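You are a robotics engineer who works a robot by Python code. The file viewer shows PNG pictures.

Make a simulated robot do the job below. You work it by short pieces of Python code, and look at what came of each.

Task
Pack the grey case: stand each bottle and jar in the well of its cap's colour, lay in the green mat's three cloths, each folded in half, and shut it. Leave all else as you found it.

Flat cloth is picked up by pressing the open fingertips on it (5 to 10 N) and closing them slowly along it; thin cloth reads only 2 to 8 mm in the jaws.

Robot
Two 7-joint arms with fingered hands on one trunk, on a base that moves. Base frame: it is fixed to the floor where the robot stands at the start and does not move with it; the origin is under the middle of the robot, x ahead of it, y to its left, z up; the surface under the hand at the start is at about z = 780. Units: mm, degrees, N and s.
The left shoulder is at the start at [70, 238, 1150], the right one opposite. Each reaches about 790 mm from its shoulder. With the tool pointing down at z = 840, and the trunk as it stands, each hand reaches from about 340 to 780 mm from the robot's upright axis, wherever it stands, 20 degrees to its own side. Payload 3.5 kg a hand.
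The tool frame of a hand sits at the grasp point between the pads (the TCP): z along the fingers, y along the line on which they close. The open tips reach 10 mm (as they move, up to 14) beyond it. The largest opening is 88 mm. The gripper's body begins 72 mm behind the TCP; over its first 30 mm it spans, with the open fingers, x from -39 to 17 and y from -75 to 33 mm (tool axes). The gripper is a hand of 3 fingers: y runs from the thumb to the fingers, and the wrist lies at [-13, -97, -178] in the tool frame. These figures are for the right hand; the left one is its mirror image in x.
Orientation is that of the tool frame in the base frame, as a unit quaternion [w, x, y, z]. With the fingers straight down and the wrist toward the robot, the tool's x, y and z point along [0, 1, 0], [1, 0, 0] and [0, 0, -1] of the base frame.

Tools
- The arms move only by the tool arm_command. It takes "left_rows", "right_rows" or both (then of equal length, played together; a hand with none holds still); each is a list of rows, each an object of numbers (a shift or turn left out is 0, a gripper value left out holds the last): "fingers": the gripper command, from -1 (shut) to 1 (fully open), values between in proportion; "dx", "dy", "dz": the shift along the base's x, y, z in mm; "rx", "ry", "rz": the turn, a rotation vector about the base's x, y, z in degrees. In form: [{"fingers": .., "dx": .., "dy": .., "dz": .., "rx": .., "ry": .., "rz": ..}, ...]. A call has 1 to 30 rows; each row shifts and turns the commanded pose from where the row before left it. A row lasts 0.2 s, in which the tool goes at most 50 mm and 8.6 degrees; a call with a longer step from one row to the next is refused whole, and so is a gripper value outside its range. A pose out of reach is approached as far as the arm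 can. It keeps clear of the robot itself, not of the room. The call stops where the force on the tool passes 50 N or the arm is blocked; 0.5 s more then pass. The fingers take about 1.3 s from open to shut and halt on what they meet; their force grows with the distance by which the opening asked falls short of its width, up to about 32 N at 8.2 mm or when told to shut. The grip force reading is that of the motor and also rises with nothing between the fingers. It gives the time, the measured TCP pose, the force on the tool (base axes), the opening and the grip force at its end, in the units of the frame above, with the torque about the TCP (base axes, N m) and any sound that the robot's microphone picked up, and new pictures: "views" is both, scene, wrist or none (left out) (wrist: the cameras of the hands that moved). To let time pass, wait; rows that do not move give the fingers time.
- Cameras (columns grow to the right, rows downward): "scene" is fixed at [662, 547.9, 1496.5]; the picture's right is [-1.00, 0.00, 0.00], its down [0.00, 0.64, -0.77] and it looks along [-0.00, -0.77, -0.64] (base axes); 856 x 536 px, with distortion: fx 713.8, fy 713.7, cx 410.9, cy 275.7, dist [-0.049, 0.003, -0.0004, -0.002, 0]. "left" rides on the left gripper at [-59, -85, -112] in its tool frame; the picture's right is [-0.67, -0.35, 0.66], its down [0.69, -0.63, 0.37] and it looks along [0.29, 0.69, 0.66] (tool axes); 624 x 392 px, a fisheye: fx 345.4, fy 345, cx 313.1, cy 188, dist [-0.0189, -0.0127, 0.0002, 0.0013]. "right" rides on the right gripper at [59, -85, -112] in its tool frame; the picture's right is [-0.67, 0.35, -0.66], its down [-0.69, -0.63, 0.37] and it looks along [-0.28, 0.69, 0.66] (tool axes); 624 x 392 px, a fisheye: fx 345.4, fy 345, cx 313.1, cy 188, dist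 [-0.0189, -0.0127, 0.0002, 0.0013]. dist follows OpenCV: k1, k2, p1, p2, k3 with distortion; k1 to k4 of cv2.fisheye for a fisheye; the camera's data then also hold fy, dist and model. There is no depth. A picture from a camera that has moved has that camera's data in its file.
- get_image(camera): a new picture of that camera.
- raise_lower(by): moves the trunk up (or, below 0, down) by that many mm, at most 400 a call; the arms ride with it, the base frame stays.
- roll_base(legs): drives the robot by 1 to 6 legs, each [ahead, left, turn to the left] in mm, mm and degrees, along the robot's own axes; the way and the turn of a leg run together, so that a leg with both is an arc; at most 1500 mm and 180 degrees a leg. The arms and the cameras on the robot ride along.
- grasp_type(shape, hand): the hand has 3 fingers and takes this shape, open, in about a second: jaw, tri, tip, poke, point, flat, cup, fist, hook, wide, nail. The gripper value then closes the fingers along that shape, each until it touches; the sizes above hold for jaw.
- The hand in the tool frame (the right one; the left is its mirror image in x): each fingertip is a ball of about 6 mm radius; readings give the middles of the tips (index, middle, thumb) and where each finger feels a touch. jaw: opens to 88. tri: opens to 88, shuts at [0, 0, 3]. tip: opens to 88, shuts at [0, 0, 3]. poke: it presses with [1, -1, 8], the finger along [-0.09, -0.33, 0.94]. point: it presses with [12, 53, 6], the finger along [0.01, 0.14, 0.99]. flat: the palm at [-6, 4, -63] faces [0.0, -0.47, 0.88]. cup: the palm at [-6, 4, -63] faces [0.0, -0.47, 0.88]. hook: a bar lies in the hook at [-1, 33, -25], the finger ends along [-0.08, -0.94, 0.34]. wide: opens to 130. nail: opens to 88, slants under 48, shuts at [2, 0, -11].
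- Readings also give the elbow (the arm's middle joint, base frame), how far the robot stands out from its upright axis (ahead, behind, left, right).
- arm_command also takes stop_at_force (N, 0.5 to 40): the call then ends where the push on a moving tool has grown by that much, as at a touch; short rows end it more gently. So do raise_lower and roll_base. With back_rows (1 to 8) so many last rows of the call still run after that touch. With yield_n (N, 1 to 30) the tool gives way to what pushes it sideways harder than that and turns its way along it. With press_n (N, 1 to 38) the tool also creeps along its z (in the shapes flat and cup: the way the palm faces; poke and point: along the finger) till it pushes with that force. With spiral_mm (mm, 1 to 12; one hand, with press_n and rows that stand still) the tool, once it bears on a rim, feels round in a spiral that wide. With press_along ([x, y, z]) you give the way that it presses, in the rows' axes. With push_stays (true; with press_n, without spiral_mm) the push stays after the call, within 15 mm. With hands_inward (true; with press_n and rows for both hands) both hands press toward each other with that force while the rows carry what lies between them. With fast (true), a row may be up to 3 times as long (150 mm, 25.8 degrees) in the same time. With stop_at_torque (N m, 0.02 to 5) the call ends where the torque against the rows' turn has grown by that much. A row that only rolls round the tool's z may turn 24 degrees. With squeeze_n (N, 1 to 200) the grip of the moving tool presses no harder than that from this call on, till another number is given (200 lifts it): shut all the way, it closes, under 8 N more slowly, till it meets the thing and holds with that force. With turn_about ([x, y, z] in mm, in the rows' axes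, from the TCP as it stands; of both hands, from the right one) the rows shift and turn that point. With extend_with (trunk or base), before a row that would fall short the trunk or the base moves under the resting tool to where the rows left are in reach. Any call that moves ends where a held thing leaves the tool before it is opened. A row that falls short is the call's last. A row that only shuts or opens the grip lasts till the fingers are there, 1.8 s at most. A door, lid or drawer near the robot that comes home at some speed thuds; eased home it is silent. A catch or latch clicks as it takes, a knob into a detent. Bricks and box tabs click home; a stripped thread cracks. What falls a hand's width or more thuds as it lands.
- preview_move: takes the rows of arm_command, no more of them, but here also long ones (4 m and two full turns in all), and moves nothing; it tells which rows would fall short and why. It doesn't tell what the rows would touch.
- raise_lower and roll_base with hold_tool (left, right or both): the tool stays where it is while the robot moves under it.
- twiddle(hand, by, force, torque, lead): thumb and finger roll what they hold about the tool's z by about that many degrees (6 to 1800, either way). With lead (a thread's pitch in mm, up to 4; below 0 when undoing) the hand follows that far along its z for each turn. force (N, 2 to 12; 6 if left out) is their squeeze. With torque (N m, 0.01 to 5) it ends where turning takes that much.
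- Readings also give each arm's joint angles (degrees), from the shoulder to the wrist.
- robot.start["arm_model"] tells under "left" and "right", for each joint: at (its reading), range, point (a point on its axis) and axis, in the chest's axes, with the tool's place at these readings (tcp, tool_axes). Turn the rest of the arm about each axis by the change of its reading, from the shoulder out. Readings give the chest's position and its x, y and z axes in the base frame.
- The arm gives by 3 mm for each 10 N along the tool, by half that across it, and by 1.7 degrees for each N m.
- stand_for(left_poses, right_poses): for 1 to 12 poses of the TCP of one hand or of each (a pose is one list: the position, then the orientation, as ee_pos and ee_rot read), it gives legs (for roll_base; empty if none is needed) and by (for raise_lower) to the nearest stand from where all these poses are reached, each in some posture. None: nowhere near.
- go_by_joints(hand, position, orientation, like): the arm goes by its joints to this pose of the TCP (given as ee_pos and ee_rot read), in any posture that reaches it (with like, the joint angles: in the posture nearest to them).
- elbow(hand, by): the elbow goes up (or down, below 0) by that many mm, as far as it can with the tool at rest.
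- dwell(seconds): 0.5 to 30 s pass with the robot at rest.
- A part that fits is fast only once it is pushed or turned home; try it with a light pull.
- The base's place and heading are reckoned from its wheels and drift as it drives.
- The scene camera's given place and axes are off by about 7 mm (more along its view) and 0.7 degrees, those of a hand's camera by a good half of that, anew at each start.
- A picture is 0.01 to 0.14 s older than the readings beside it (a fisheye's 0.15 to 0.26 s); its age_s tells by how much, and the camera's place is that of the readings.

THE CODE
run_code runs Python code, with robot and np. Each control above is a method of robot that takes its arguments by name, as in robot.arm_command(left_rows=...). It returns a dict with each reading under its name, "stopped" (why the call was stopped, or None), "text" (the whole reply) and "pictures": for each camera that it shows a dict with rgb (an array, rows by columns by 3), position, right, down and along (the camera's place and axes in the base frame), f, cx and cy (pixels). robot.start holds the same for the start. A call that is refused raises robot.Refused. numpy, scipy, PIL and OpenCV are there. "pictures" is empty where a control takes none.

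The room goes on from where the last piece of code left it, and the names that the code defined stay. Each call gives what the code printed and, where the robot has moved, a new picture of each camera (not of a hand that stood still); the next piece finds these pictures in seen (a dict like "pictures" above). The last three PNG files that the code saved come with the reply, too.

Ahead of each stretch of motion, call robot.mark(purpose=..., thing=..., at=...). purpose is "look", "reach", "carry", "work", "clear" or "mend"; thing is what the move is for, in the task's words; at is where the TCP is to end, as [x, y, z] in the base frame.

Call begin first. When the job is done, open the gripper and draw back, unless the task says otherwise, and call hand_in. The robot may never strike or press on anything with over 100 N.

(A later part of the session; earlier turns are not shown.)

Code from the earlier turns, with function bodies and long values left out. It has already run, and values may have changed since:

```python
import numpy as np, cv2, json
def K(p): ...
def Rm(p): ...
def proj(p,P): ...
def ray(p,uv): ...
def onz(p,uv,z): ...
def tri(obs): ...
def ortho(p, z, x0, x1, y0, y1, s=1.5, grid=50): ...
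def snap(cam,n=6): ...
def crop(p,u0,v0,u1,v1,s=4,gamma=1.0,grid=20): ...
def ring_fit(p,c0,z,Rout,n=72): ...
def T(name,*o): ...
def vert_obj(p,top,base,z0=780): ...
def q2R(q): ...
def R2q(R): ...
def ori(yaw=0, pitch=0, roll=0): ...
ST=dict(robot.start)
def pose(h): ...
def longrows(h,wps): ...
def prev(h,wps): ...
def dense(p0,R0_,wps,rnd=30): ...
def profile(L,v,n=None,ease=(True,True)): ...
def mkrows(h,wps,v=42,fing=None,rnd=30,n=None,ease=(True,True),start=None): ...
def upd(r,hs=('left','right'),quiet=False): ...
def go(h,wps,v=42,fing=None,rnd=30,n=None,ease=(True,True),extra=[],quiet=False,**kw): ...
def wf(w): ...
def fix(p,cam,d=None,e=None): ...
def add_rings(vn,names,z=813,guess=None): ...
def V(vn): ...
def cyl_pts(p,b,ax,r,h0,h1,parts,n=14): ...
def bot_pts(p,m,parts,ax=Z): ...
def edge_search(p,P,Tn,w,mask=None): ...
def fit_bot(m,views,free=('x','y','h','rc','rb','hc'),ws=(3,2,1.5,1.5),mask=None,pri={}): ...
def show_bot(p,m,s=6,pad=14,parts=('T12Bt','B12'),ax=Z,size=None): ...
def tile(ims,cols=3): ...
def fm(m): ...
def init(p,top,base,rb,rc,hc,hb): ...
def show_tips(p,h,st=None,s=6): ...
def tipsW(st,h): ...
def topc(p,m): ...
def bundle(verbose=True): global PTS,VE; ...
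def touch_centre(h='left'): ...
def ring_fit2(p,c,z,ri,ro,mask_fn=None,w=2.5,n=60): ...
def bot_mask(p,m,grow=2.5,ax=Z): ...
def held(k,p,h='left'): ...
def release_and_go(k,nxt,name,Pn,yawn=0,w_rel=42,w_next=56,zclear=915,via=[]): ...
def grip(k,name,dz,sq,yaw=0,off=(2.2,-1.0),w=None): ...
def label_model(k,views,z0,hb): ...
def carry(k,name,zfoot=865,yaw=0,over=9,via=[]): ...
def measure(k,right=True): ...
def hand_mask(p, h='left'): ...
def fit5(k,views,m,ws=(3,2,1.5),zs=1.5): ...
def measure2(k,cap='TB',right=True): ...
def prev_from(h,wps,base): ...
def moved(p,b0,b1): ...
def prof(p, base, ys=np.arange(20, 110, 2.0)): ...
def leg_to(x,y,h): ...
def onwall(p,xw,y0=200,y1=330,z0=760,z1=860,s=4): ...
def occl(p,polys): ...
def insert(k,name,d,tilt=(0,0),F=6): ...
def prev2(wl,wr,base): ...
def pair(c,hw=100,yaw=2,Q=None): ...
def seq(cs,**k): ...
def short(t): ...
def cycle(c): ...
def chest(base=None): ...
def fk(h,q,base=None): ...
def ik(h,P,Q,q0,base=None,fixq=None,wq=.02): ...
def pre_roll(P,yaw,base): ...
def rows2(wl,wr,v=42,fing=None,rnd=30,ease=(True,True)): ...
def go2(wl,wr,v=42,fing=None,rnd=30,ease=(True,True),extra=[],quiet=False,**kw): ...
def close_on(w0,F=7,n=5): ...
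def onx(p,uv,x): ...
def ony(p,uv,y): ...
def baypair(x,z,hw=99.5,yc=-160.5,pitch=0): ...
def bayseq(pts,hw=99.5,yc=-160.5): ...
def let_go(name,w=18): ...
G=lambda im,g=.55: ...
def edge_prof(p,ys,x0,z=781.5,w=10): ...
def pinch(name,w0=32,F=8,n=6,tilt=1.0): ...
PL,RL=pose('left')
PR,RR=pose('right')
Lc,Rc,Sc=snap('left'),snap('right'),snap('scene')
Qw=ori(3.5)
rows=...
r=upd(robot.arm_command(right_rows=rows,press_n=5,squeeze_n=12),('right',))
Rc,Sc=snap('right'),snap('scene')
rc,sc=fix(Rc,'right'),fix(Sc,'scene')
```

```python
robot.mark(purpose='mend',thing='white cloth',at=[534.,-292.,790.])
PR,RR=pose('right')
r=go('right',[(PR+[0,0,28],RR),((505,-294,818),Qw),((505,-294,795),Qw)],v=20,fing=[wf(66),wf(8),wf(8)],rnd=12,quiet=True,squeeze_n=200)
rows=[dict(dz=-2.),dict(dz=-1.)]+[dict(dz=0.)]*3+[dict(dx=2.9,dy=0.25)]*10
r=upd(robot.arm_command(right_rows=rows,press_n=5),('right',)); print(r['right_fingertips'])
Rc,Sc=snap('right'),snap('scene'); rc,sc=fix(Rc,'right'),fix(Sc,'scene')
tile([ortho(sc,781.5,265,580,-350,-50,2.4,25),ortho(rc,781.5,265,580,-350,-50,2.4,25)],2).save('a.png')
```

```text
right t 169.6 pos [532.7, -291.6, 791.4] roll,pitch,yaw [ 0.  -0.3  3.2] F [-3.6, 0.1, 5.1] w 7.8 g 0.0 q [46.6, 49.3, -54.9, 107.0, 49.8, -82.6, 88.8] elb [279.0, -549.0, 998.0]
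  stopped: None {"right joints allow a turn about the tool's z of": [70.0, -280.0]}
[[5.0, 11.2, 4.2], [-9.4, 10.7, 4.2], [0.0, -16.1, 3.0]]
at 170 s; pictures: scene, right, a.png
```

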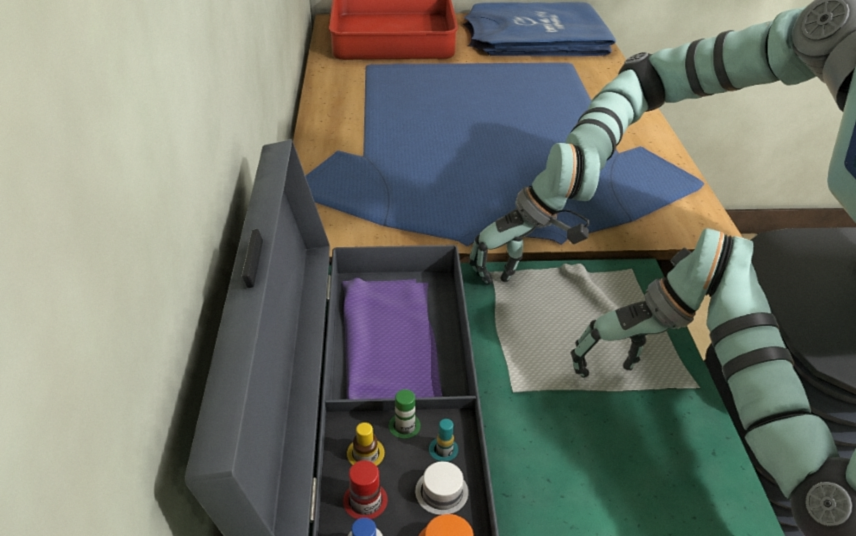

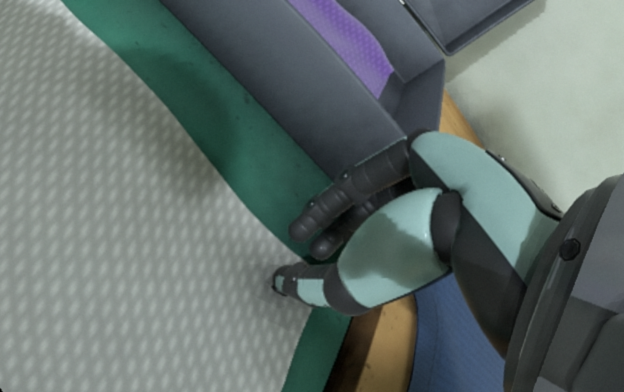

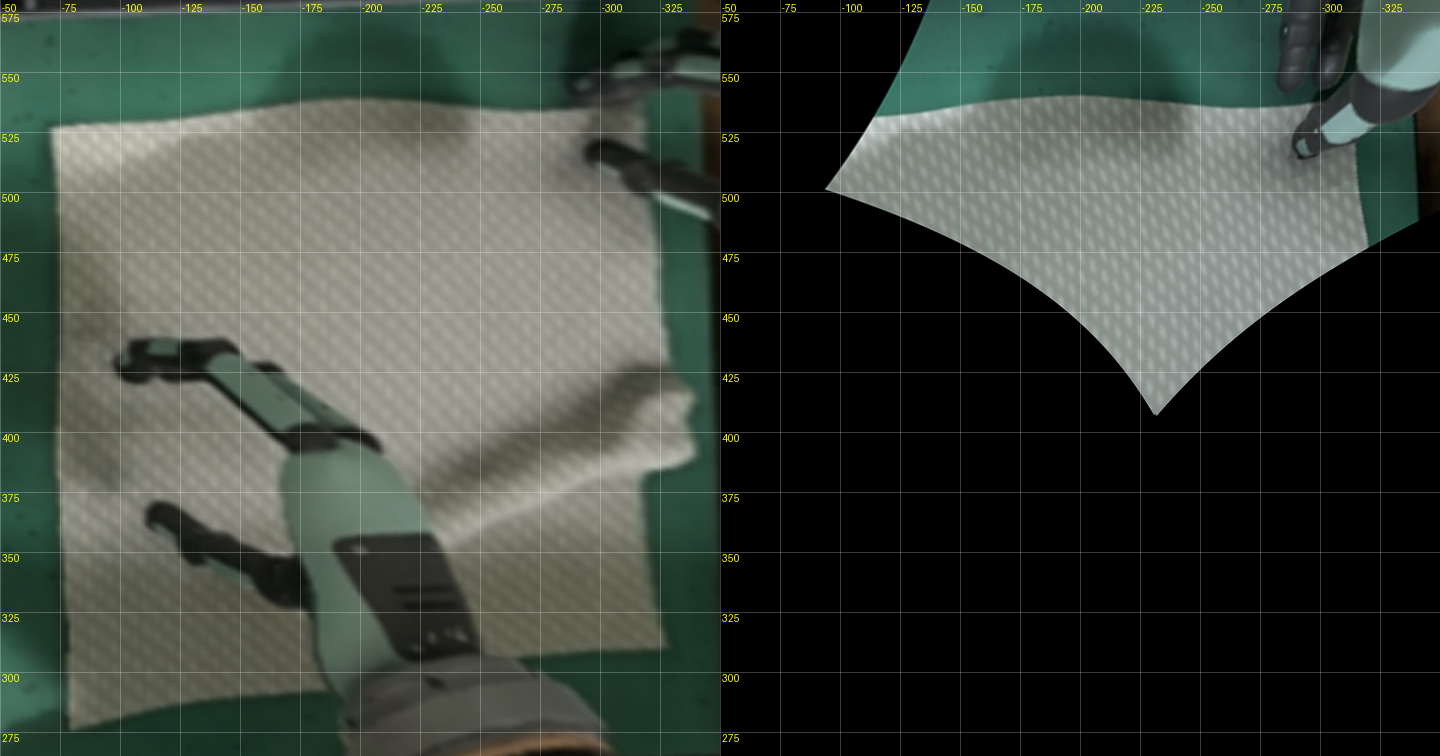

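```python
robot.mark(purpose='mend',thing='white cloth',at=[412.,-297.,790.])
PR,RR=pose('right'); Qw=ori(4)
a,b=rows2([((395,-98,803),Qw),((395,-98,796),Qw)],[(PR+[-3,0,32],RR),((412,-297,826),Qw),((412,-297,797),Qw)],v=24,rnd=14)
for x in a: x['fingers']=wf(48)
for i,x in enumerate(b): x['fingers']=wf(8 if i<1 else 42)
r=upd(robot.arm_command(left_rows=a,right_rows=b))
Lb,Rb,Sb2=snap('left'),snap('right'),snap('scene')
tile([ortho(fix(Sb2,'scene'),781.5,265,560,-350,-50,2.4,25),crop(Rb,146,130,406,366,3,.9,0)],2).save('a.png')
```

```text
left t 171.9 pos [394.8, -98.4, 796.0] roll,pitch,yaw [-0.1 -0.4  4.1] F [-1.0, 0.6, -1.1] w 46.6 g 0.0 q [39.0, 22.3, -61.0, 119.6, 48.0, -128.5, 121.8] elb [240.0, 181.0, 906.0]
right t 171.9 pos [412.9, -298.3, 794.5] roll,pitch,yaw [-0.3  0.4  4.2] F [1.2, 0.2, 0.2] w 40.7 g 0.0 q [34.4, 56.5, -57.1, 131.8, 43.1, -95.3, 103.5] elb [222.0, -589.0, 990.0]
  stopped: None {"left joints allow a turn about the tool's z of": [330.0, -40.0], "right joints allow a turn about the tool's z of": [50.0, -60.0]}
at 172 s; pictures: scene, right, left, a.png
```

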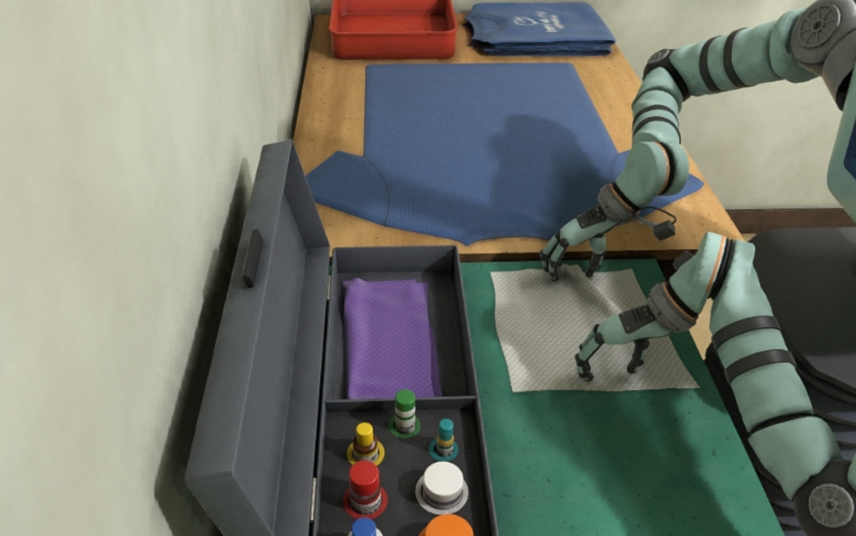

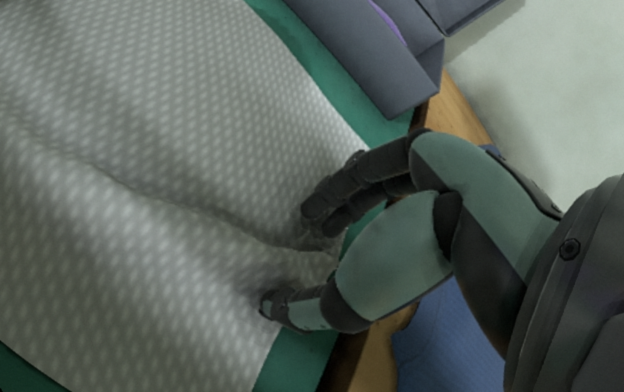

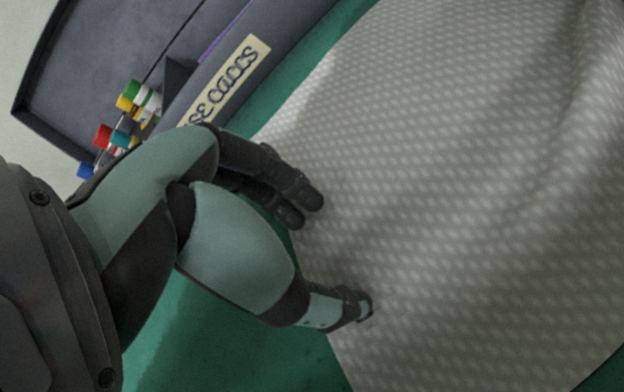

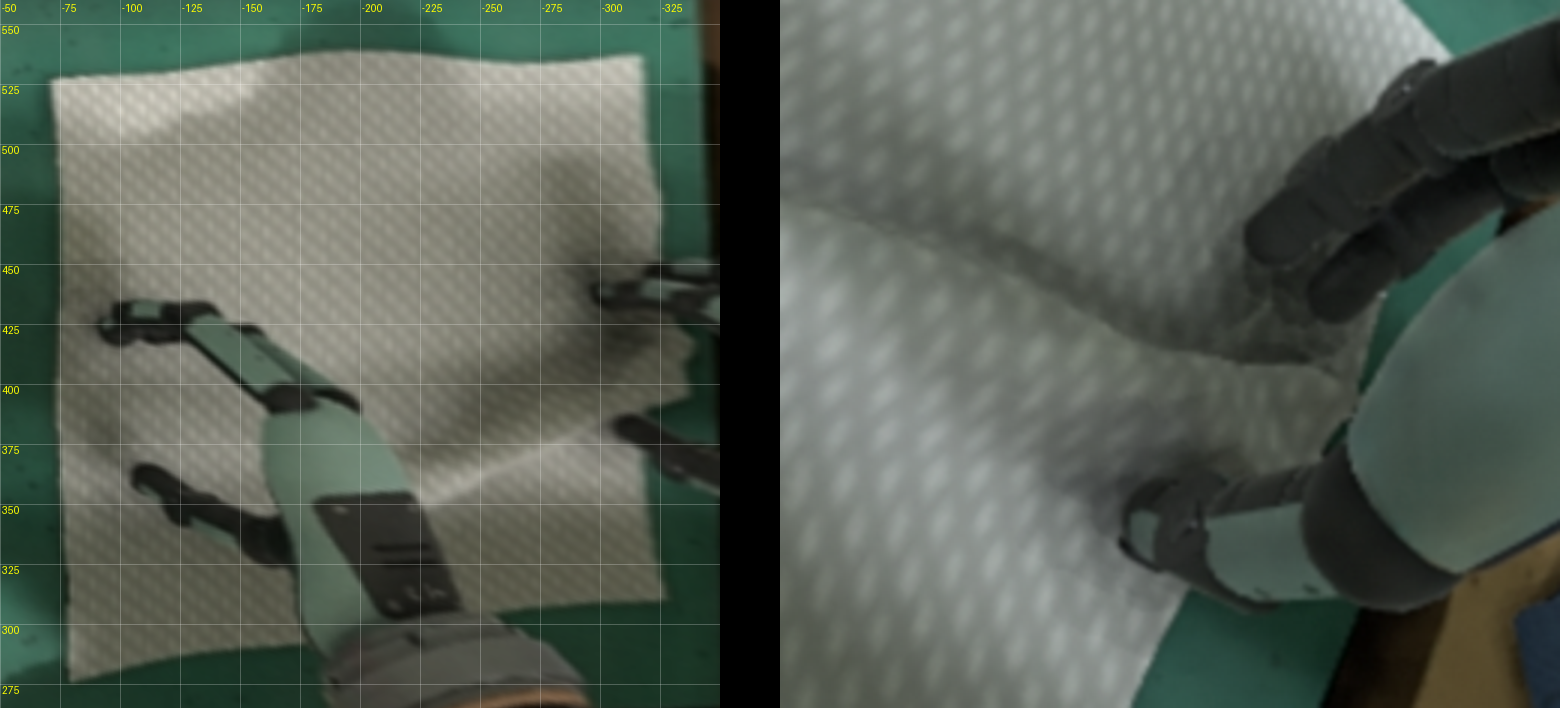

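```python
def ramp(w0,n): return [dict(fingers=float(f),dz=-0.01) for f in np.linspace(wf(w0),-1,n+1)[1:]]
robot.mark(purpose='reach',thing='white cloth',at=[395.,-98.,790.])
rowsL=[dict(dz=-2.),dict(dz=-2.)]+[dict(dz=0.)]*3+ramp(48,13)+[dict(fingers=-1)]
rowsR=[dict(dz=-1.),dict(dz=-1.)]+[dict(dz=0.)]*3+ramp(42,13)+[dict(fingers=-1)]
r=upd(robot.arm_command(left_rows=rowsL,right_rows=rowsR,press_n=6,squeeze_n=6)); print(r['left_fingertips'],r['right_fingertips'])
def look_pinch(y0=-350,y1=-50):
    global Lc,Rc,Sc
    Lc,Rc,Sc=snap('left'),snap('right'),snap('scene')
    tile([ortho(fix(p,c),781.5,250,560,y0,y1,2.2,25) for p,c in((Sb2,'scene'),(Sc,'scene'))],2).save('a.png')
    tile([crop(Lc,220,130,480,340,3,.8,0),crop(Rc,146,130,406,340,3,.8,0)]).save('b.png')
look_pinch()
```

```text
left t 174.4 pos [396.6, -98.7, 790.8] roll,pitch,yaw [-0.   0.2  4.1] F [0.1, 0.5, 1.4] w 28.9 g 5.7 q [39.1, 22.5, -61.8, 118.8, 46.2, -126.8, 121.3] elb [240.0, 182.0, 906.0]
right t 174.4 pos [413.8, -298.2, 790.6] roll,pitch,yaw [-0.3  0.4  4.2] F [1.1, -1.4, -0.1] w 24.4 g 6.2 q [34.1, 56.1, -57.2, 131.2, 42.4, -94.6, 103.1] elb [221.0, -588.0, 988.0]
  stopped: stopped in row 9 (left hand): the held thing left the tool; the commanded pose is now the measured one {'left_mean force': [1.14, 1.51, 6.87], 'right_mean force': [0.49, -0.54, 6.75], "left joints allow a turn about the tool's z of": [330.0, -40.0], "right joints allow a turn about the tool's z of": [70.0, -60.0], 'stopped in row 9 (left hand)': 'the held thing left the tool; the commanded pose is now the measured one'}
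[[-5.5, 18.2, 3.2], [9.6, 25.4, 3.1], [0.7, -15.0, 3.1]] [[5.1, 15.8, 1.7], [-9.1, 17.8, 2.8], [1.1, -13.5, 0.7]]
at 175 s; pictures: scene, right, left, a.png, b.png
```

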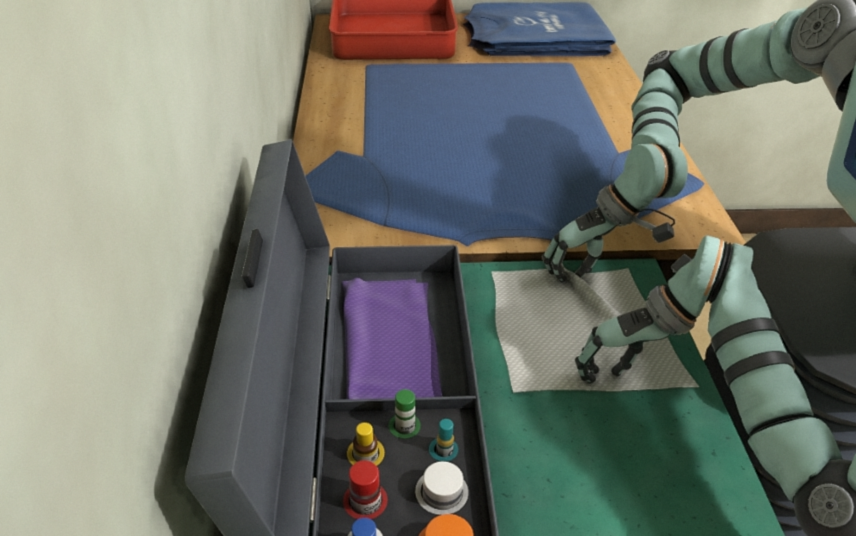

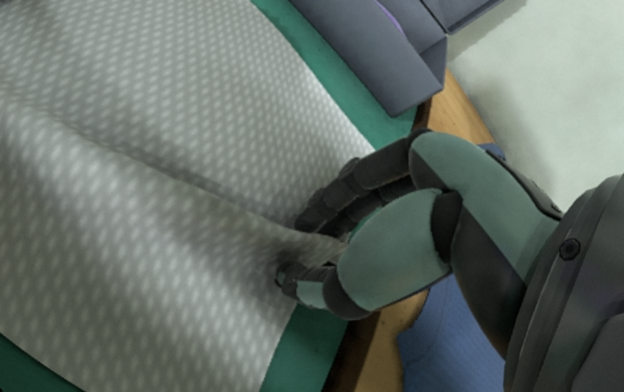

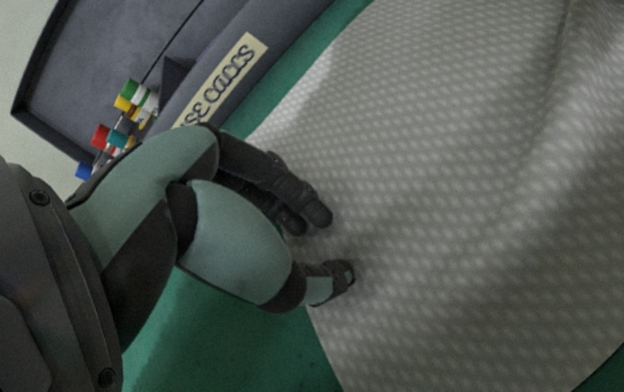

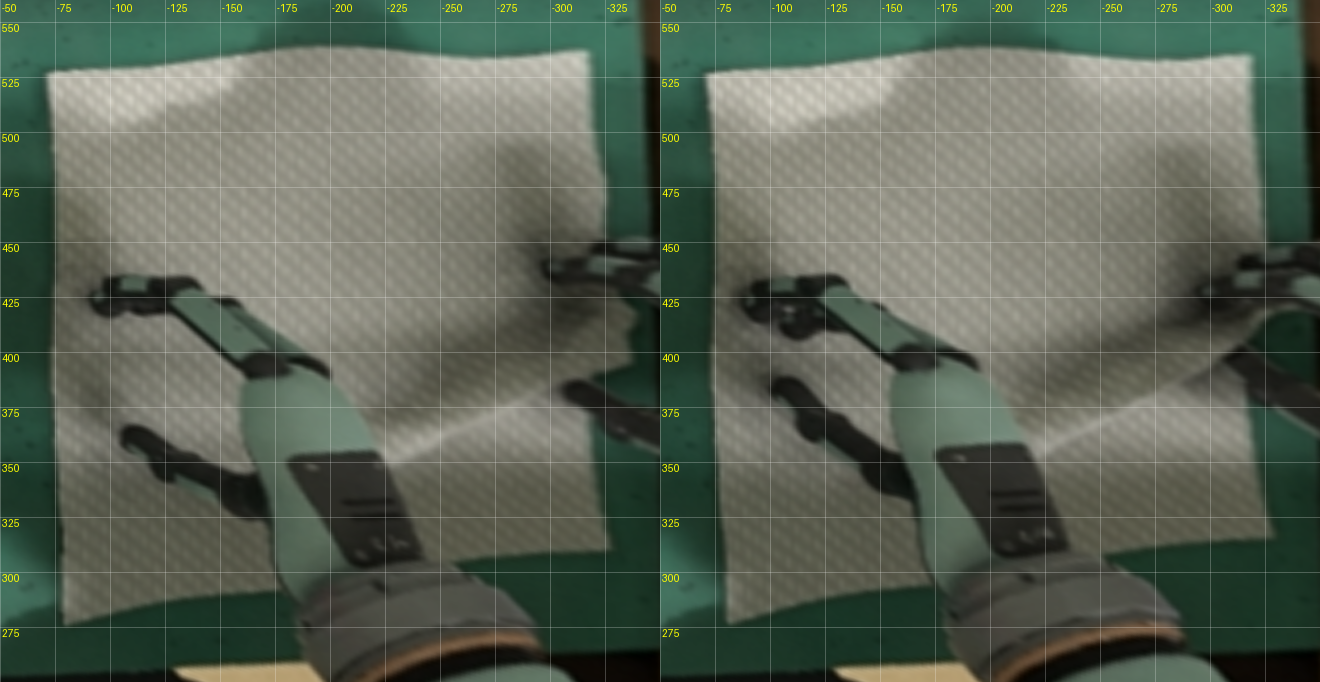

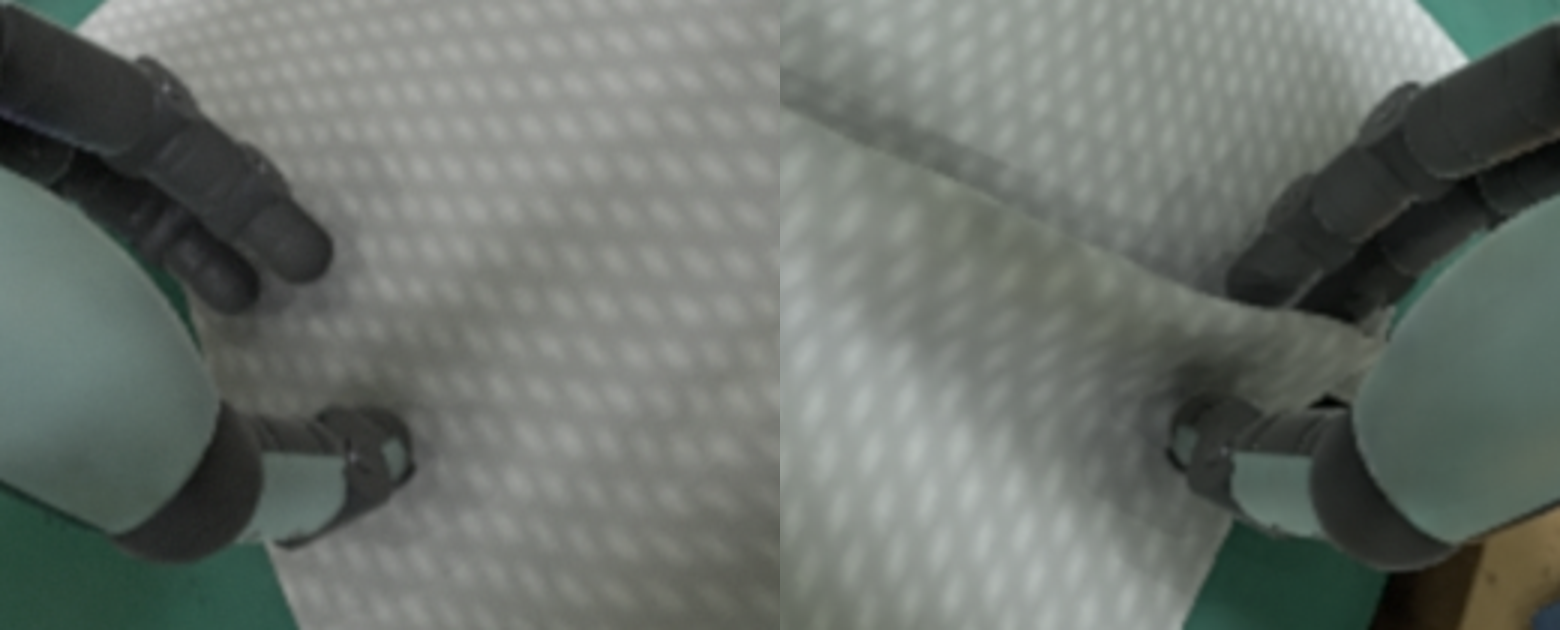

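```python
robot.mark(purpose='reach',thing='white cloth',at=[414.,-298.,790.])
PL,RL=pose('left')
Qt=ori(4,7)
a=mkrows('left',[(PL+[0,0,7],RL),((400,-99,799),Qt)],v=12,fing=wf(52),rnd=5)
b=[dict(fingers=-1,dz=-0.15)]*len(a)
r=upd(robot.arm_command(left_rows=a,right_rows=b,squeeze_n=12)); print(r['left_fingertips'],r['right_fingertips'])
print('left tips',tipsW(ST,'left').round(1))
look_pinch()
```

```text
left t 176.3 pos [399.6, -98.3, 798.5] roll,pitch,yaw [0.  6.9 4. ] F [-0.8, 0.9, 0.3] w 51.1 g 0.1 q [39.1, 23.2, -65.3, 120.6, 38.3, -126.3, 122.8] elb [238.0, 185.0, 906.0]
right t 176.3 pos [413.8, -298.1, 790.7] roll,pitch,yaw [-0.3  0.3  4.2] F [-0.1, 0.5, -0.8] w 9.6 g 12.2 q [34.1, 56.1, -57.2, 131.1, 42.4, -94.6, 103.1] elb [221.0, -588.0, 988.0]
  stopped: None {"left joints allow a turn about the tool's z of": [100.0, -40.0], "right joints allow a turn about the tool's z of": [70.0, -60.0]}
[[-4.2, 32.0, 3.6], [8.8, 32.2, 3.2], [-0.2, -31.9, 2.1]] [[4.6, 7.5, 3.0], [-8.8, 9.3, 2.3], [0.9, -4.3, 0.9]]
left tips [[ 432.  -100.3  798.8]
 [ 431.3  -87.3  799.2]
 [ 368.3 -100.7  792.6]]
at 176 s; pictures: scene, right, left, a.png, b.png
```

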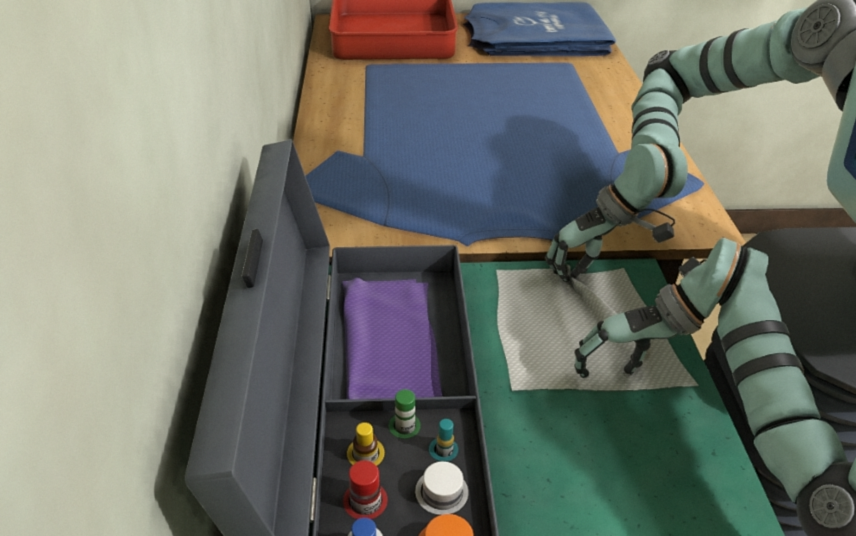

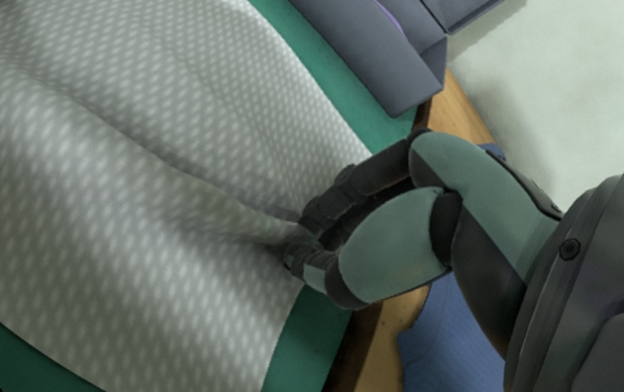

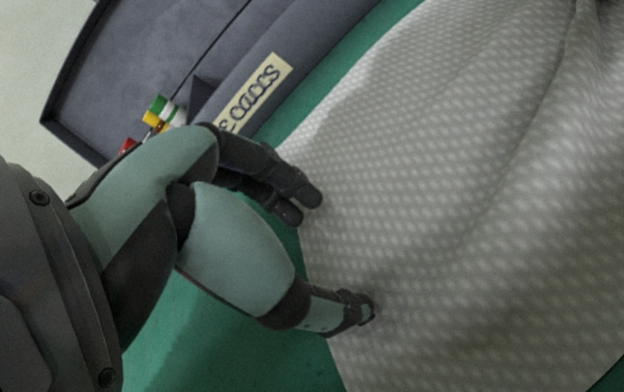

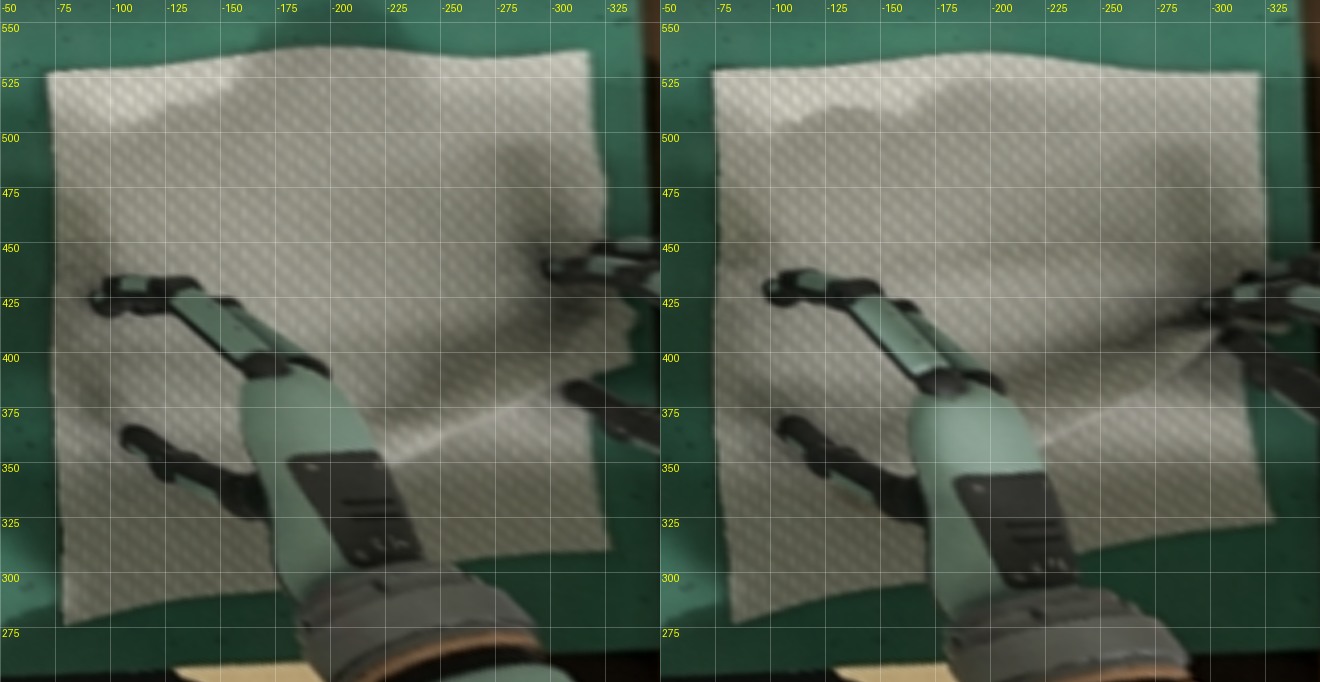

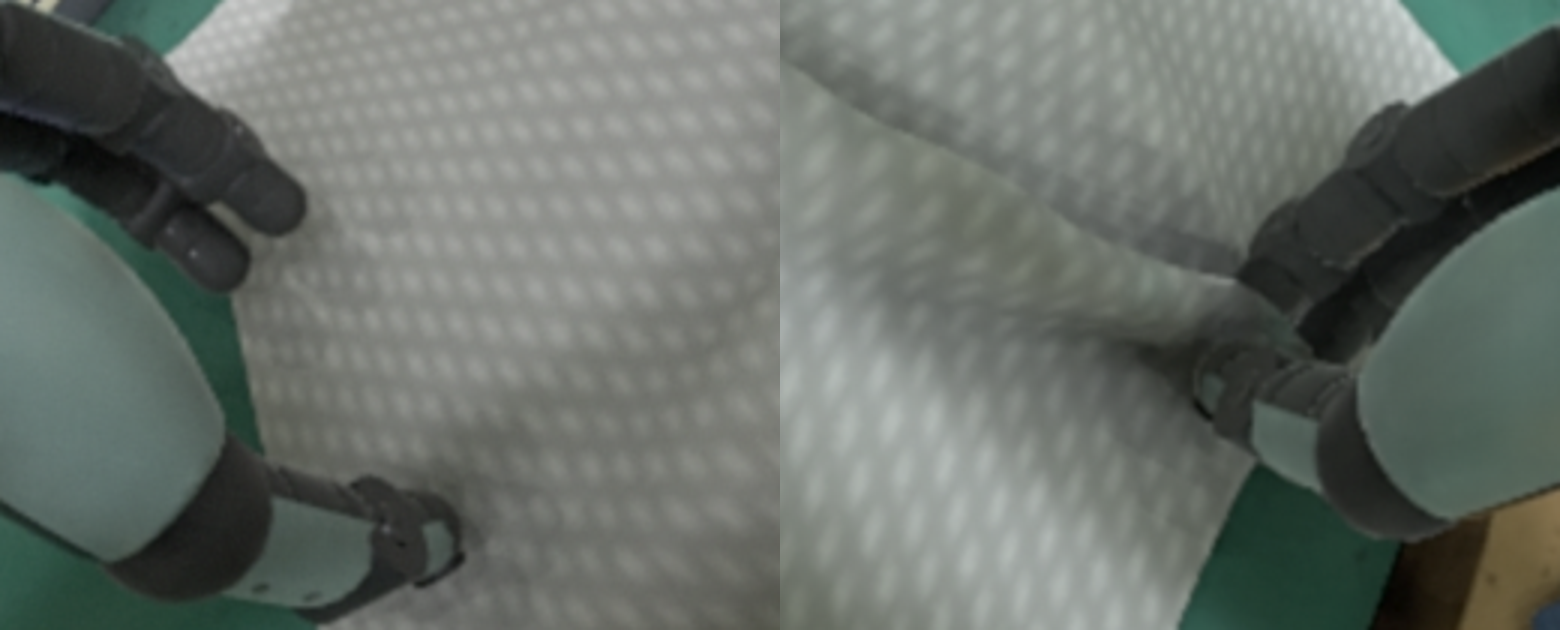

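```python
robot.mark(purpose='work',thing='white cloth',at=[421.,-97.,793.])
rows=[dict(dz=-2.),dict(dz=-2.)]+[dict(dz=0.)]*3+[dict(dx=2.2,dy=0.15)]*10
r=upd(robot.arm_command(left_rows=rows,press_n=8,press_along=[0,0,-1]),('left',)); print('left tips',tipsW(ST,'left').round(1))
look_pinch()
```

```text
left t 179.8 pos [420.3, -98.5, 793.6] roll,pitch,yaw [-0.1  6.4  3.9] F [-6.5, 1.5, 7.2] w 50.3 g 0.0 q [41.5, 23.8, -64.3, 116.6, 38.6, -120.9, 120.0] elb [250.0, 186.0, 915.0]
  stopped: None {"left joints allow a turn about the tool's z of": [90.0, -50.0]}
left tips [[ 452.7 -100.5  793.6]
 [ 452.   -87.5  794. ]
 [ 389.6 -100.7  787.8]]
at 180 s; pictures: scene, left, a.png, b.png
```

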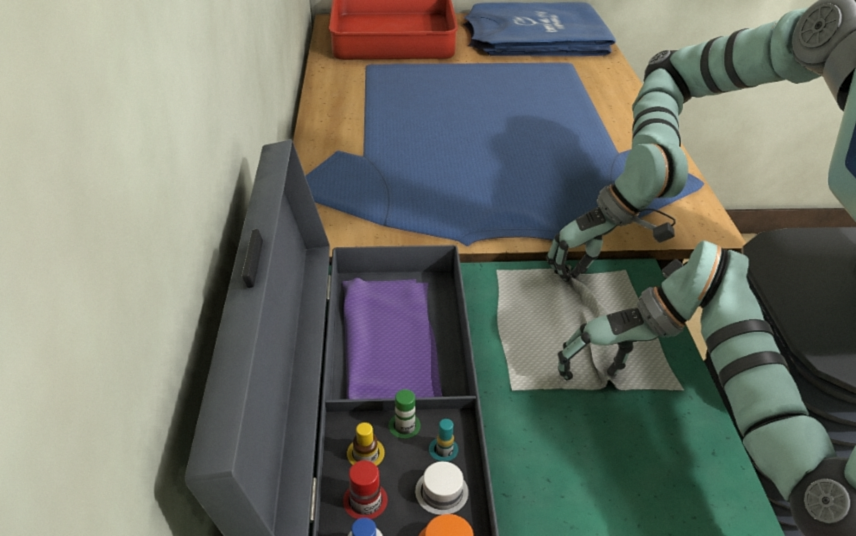

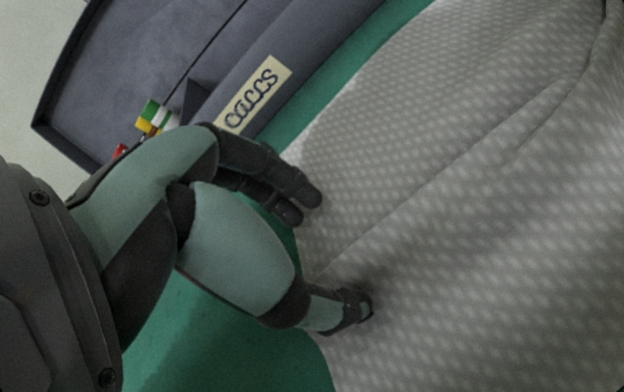

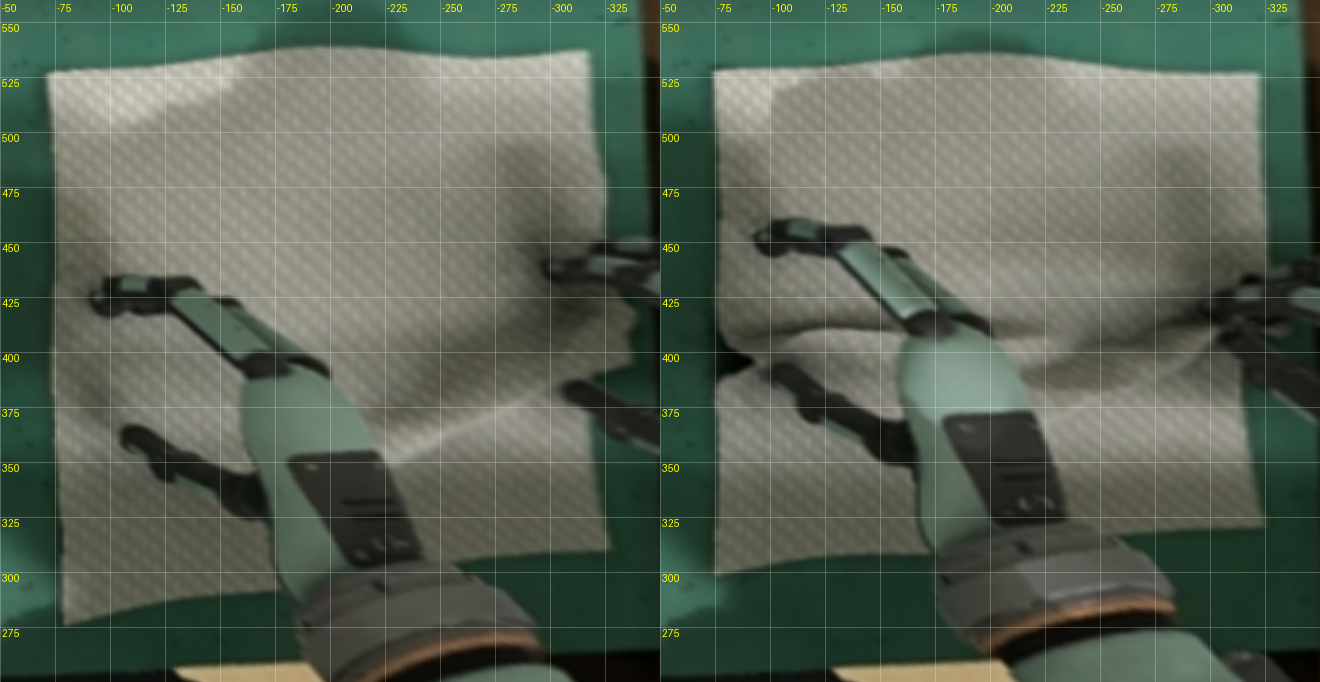

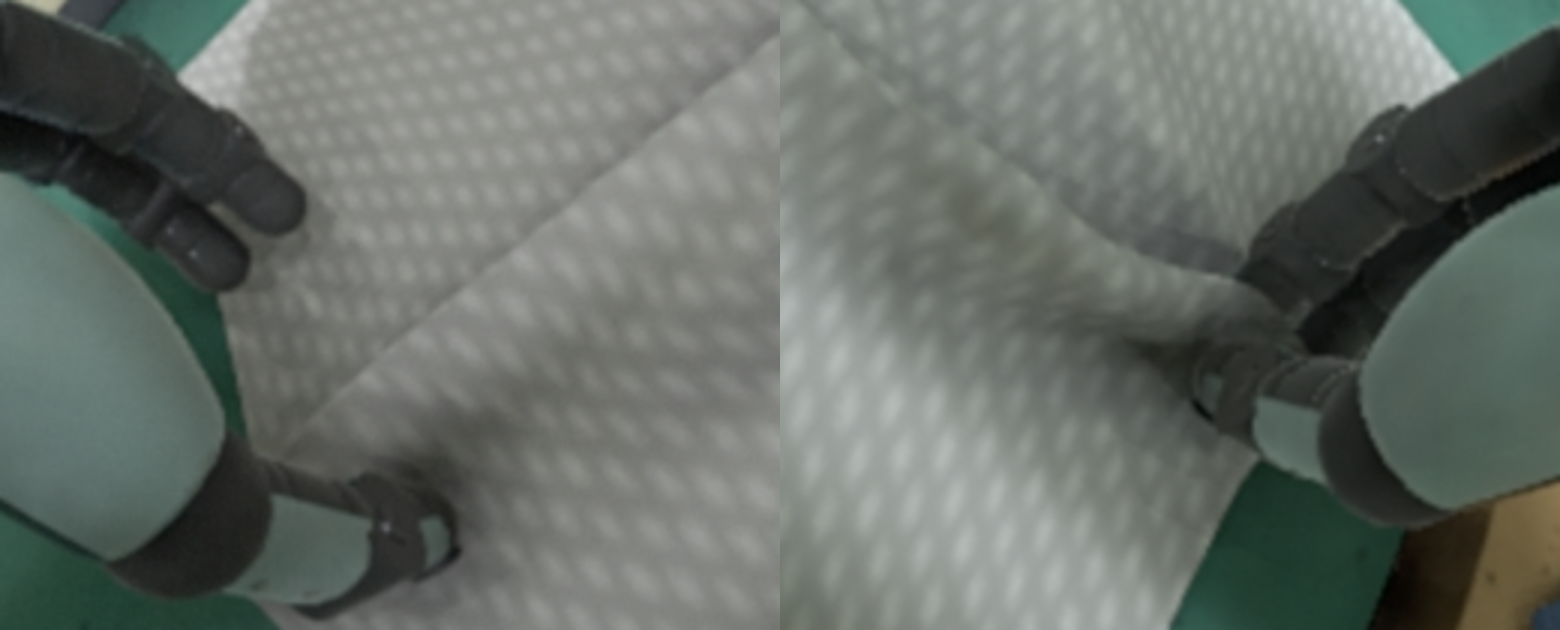

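```python
robot.mark(purpose='reach',thing='white cloth',at=[415.,-98.5,791.])
PL,RL=pose('left')
a=mkrows('left',[((415,-98.5,792),ori(4,0))],v=10,n=4)
for x,w in zip(a,(47,43,39,39)): x['fingers']=wf(w)
a+=[dict(dz=-1.0),dict(fingers=-1)]
r=upd(robot.arm_command(left_rows=a,squeeze_n=12),('left',)); print(r['left_fingertips'])
look_pinch()
```

```text
left t 181.9 pos [417.0, -97.8, 789.2] roll,pitch,yaw [0.1 0.5 4.2] F [0.4, 2.0, 3.0] w 22.9 g 12.2 q [40.8, 22.7, -60.8, 115.4, 45.3, -122.9, 118.3] elb [248.0, 181.0, 912.0]
  stopped: None {"left joints allow a turn about the tool's z of": [320.0, -40.0]}
[[-4.1, 10.9, 0.9], [8.7, 16.0, 2.1], [-0.9, -6.7, -0.6]]
at 182 s; pictures: scene, left, a.png, b.png
```

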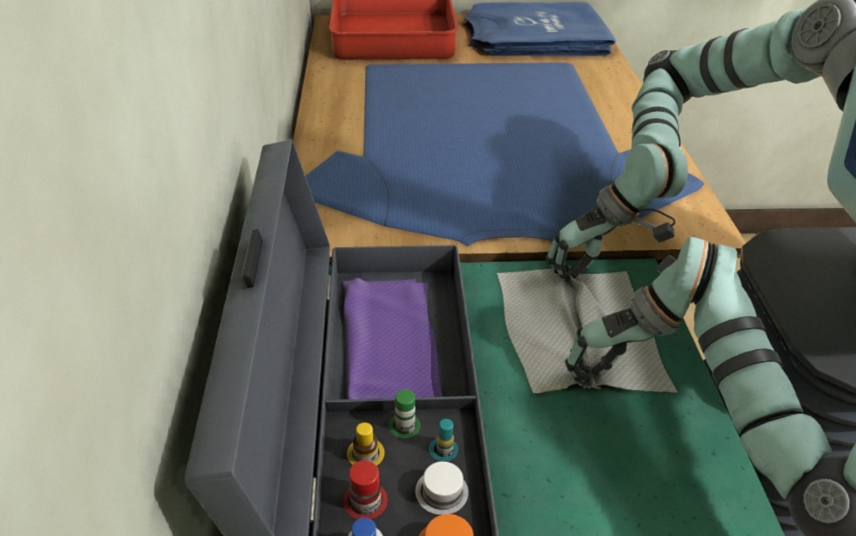

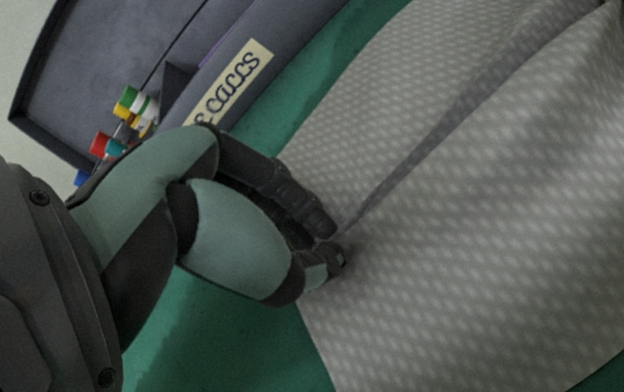

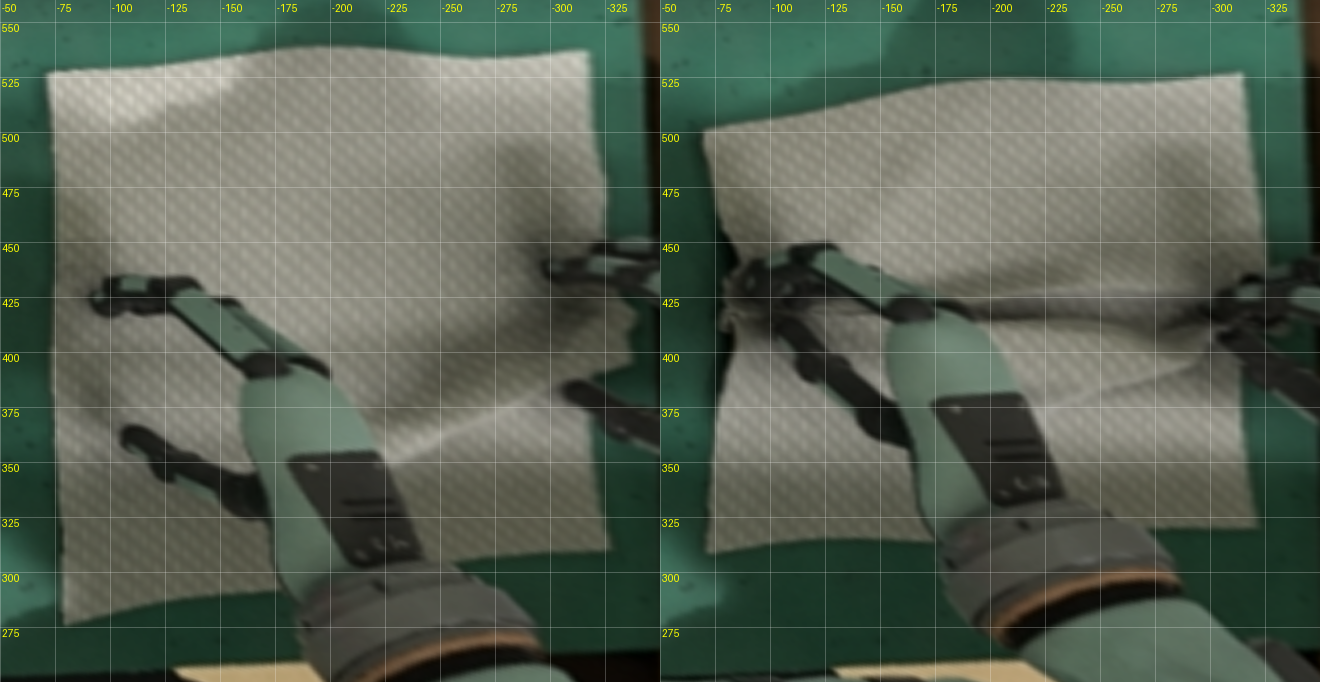

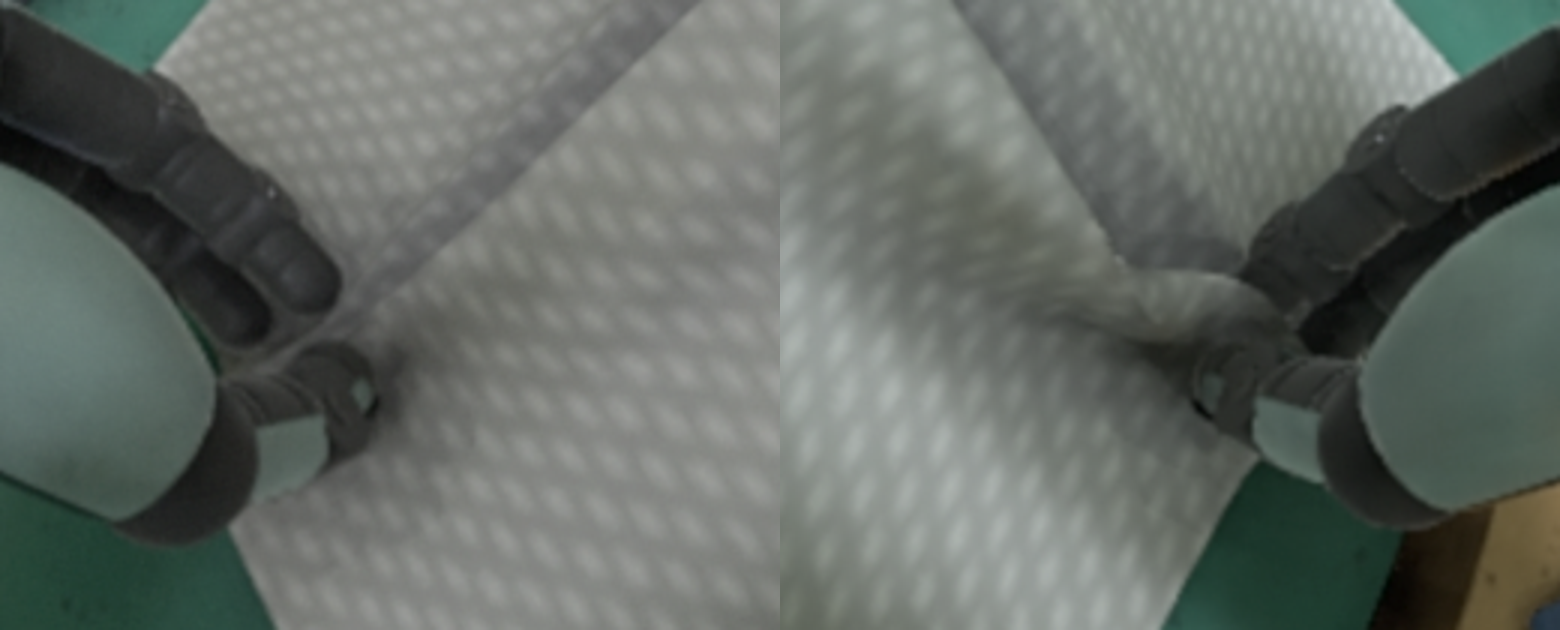

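```python
crop(Sc,520,330,680,410,9,.7,10).save('a.png')
crop(Lc,250,170,420,330,7,1.2,10).save('b.png')
print(tipsW(ST,'left').round(1),tipsW(ST,'right').round(1))
```

```text
[[ 428.2 -101.1  788.4]
 [ 432.3  -87.9  787.3]
 [ 410.4  -99.2  789.7]] [[ 420.9 -293.   787.8]
 [ 422.5 -306.4  787.9]
 [ 409.3 -297.   791.1]]
at 182 s; pictures: a.png, b.png
```

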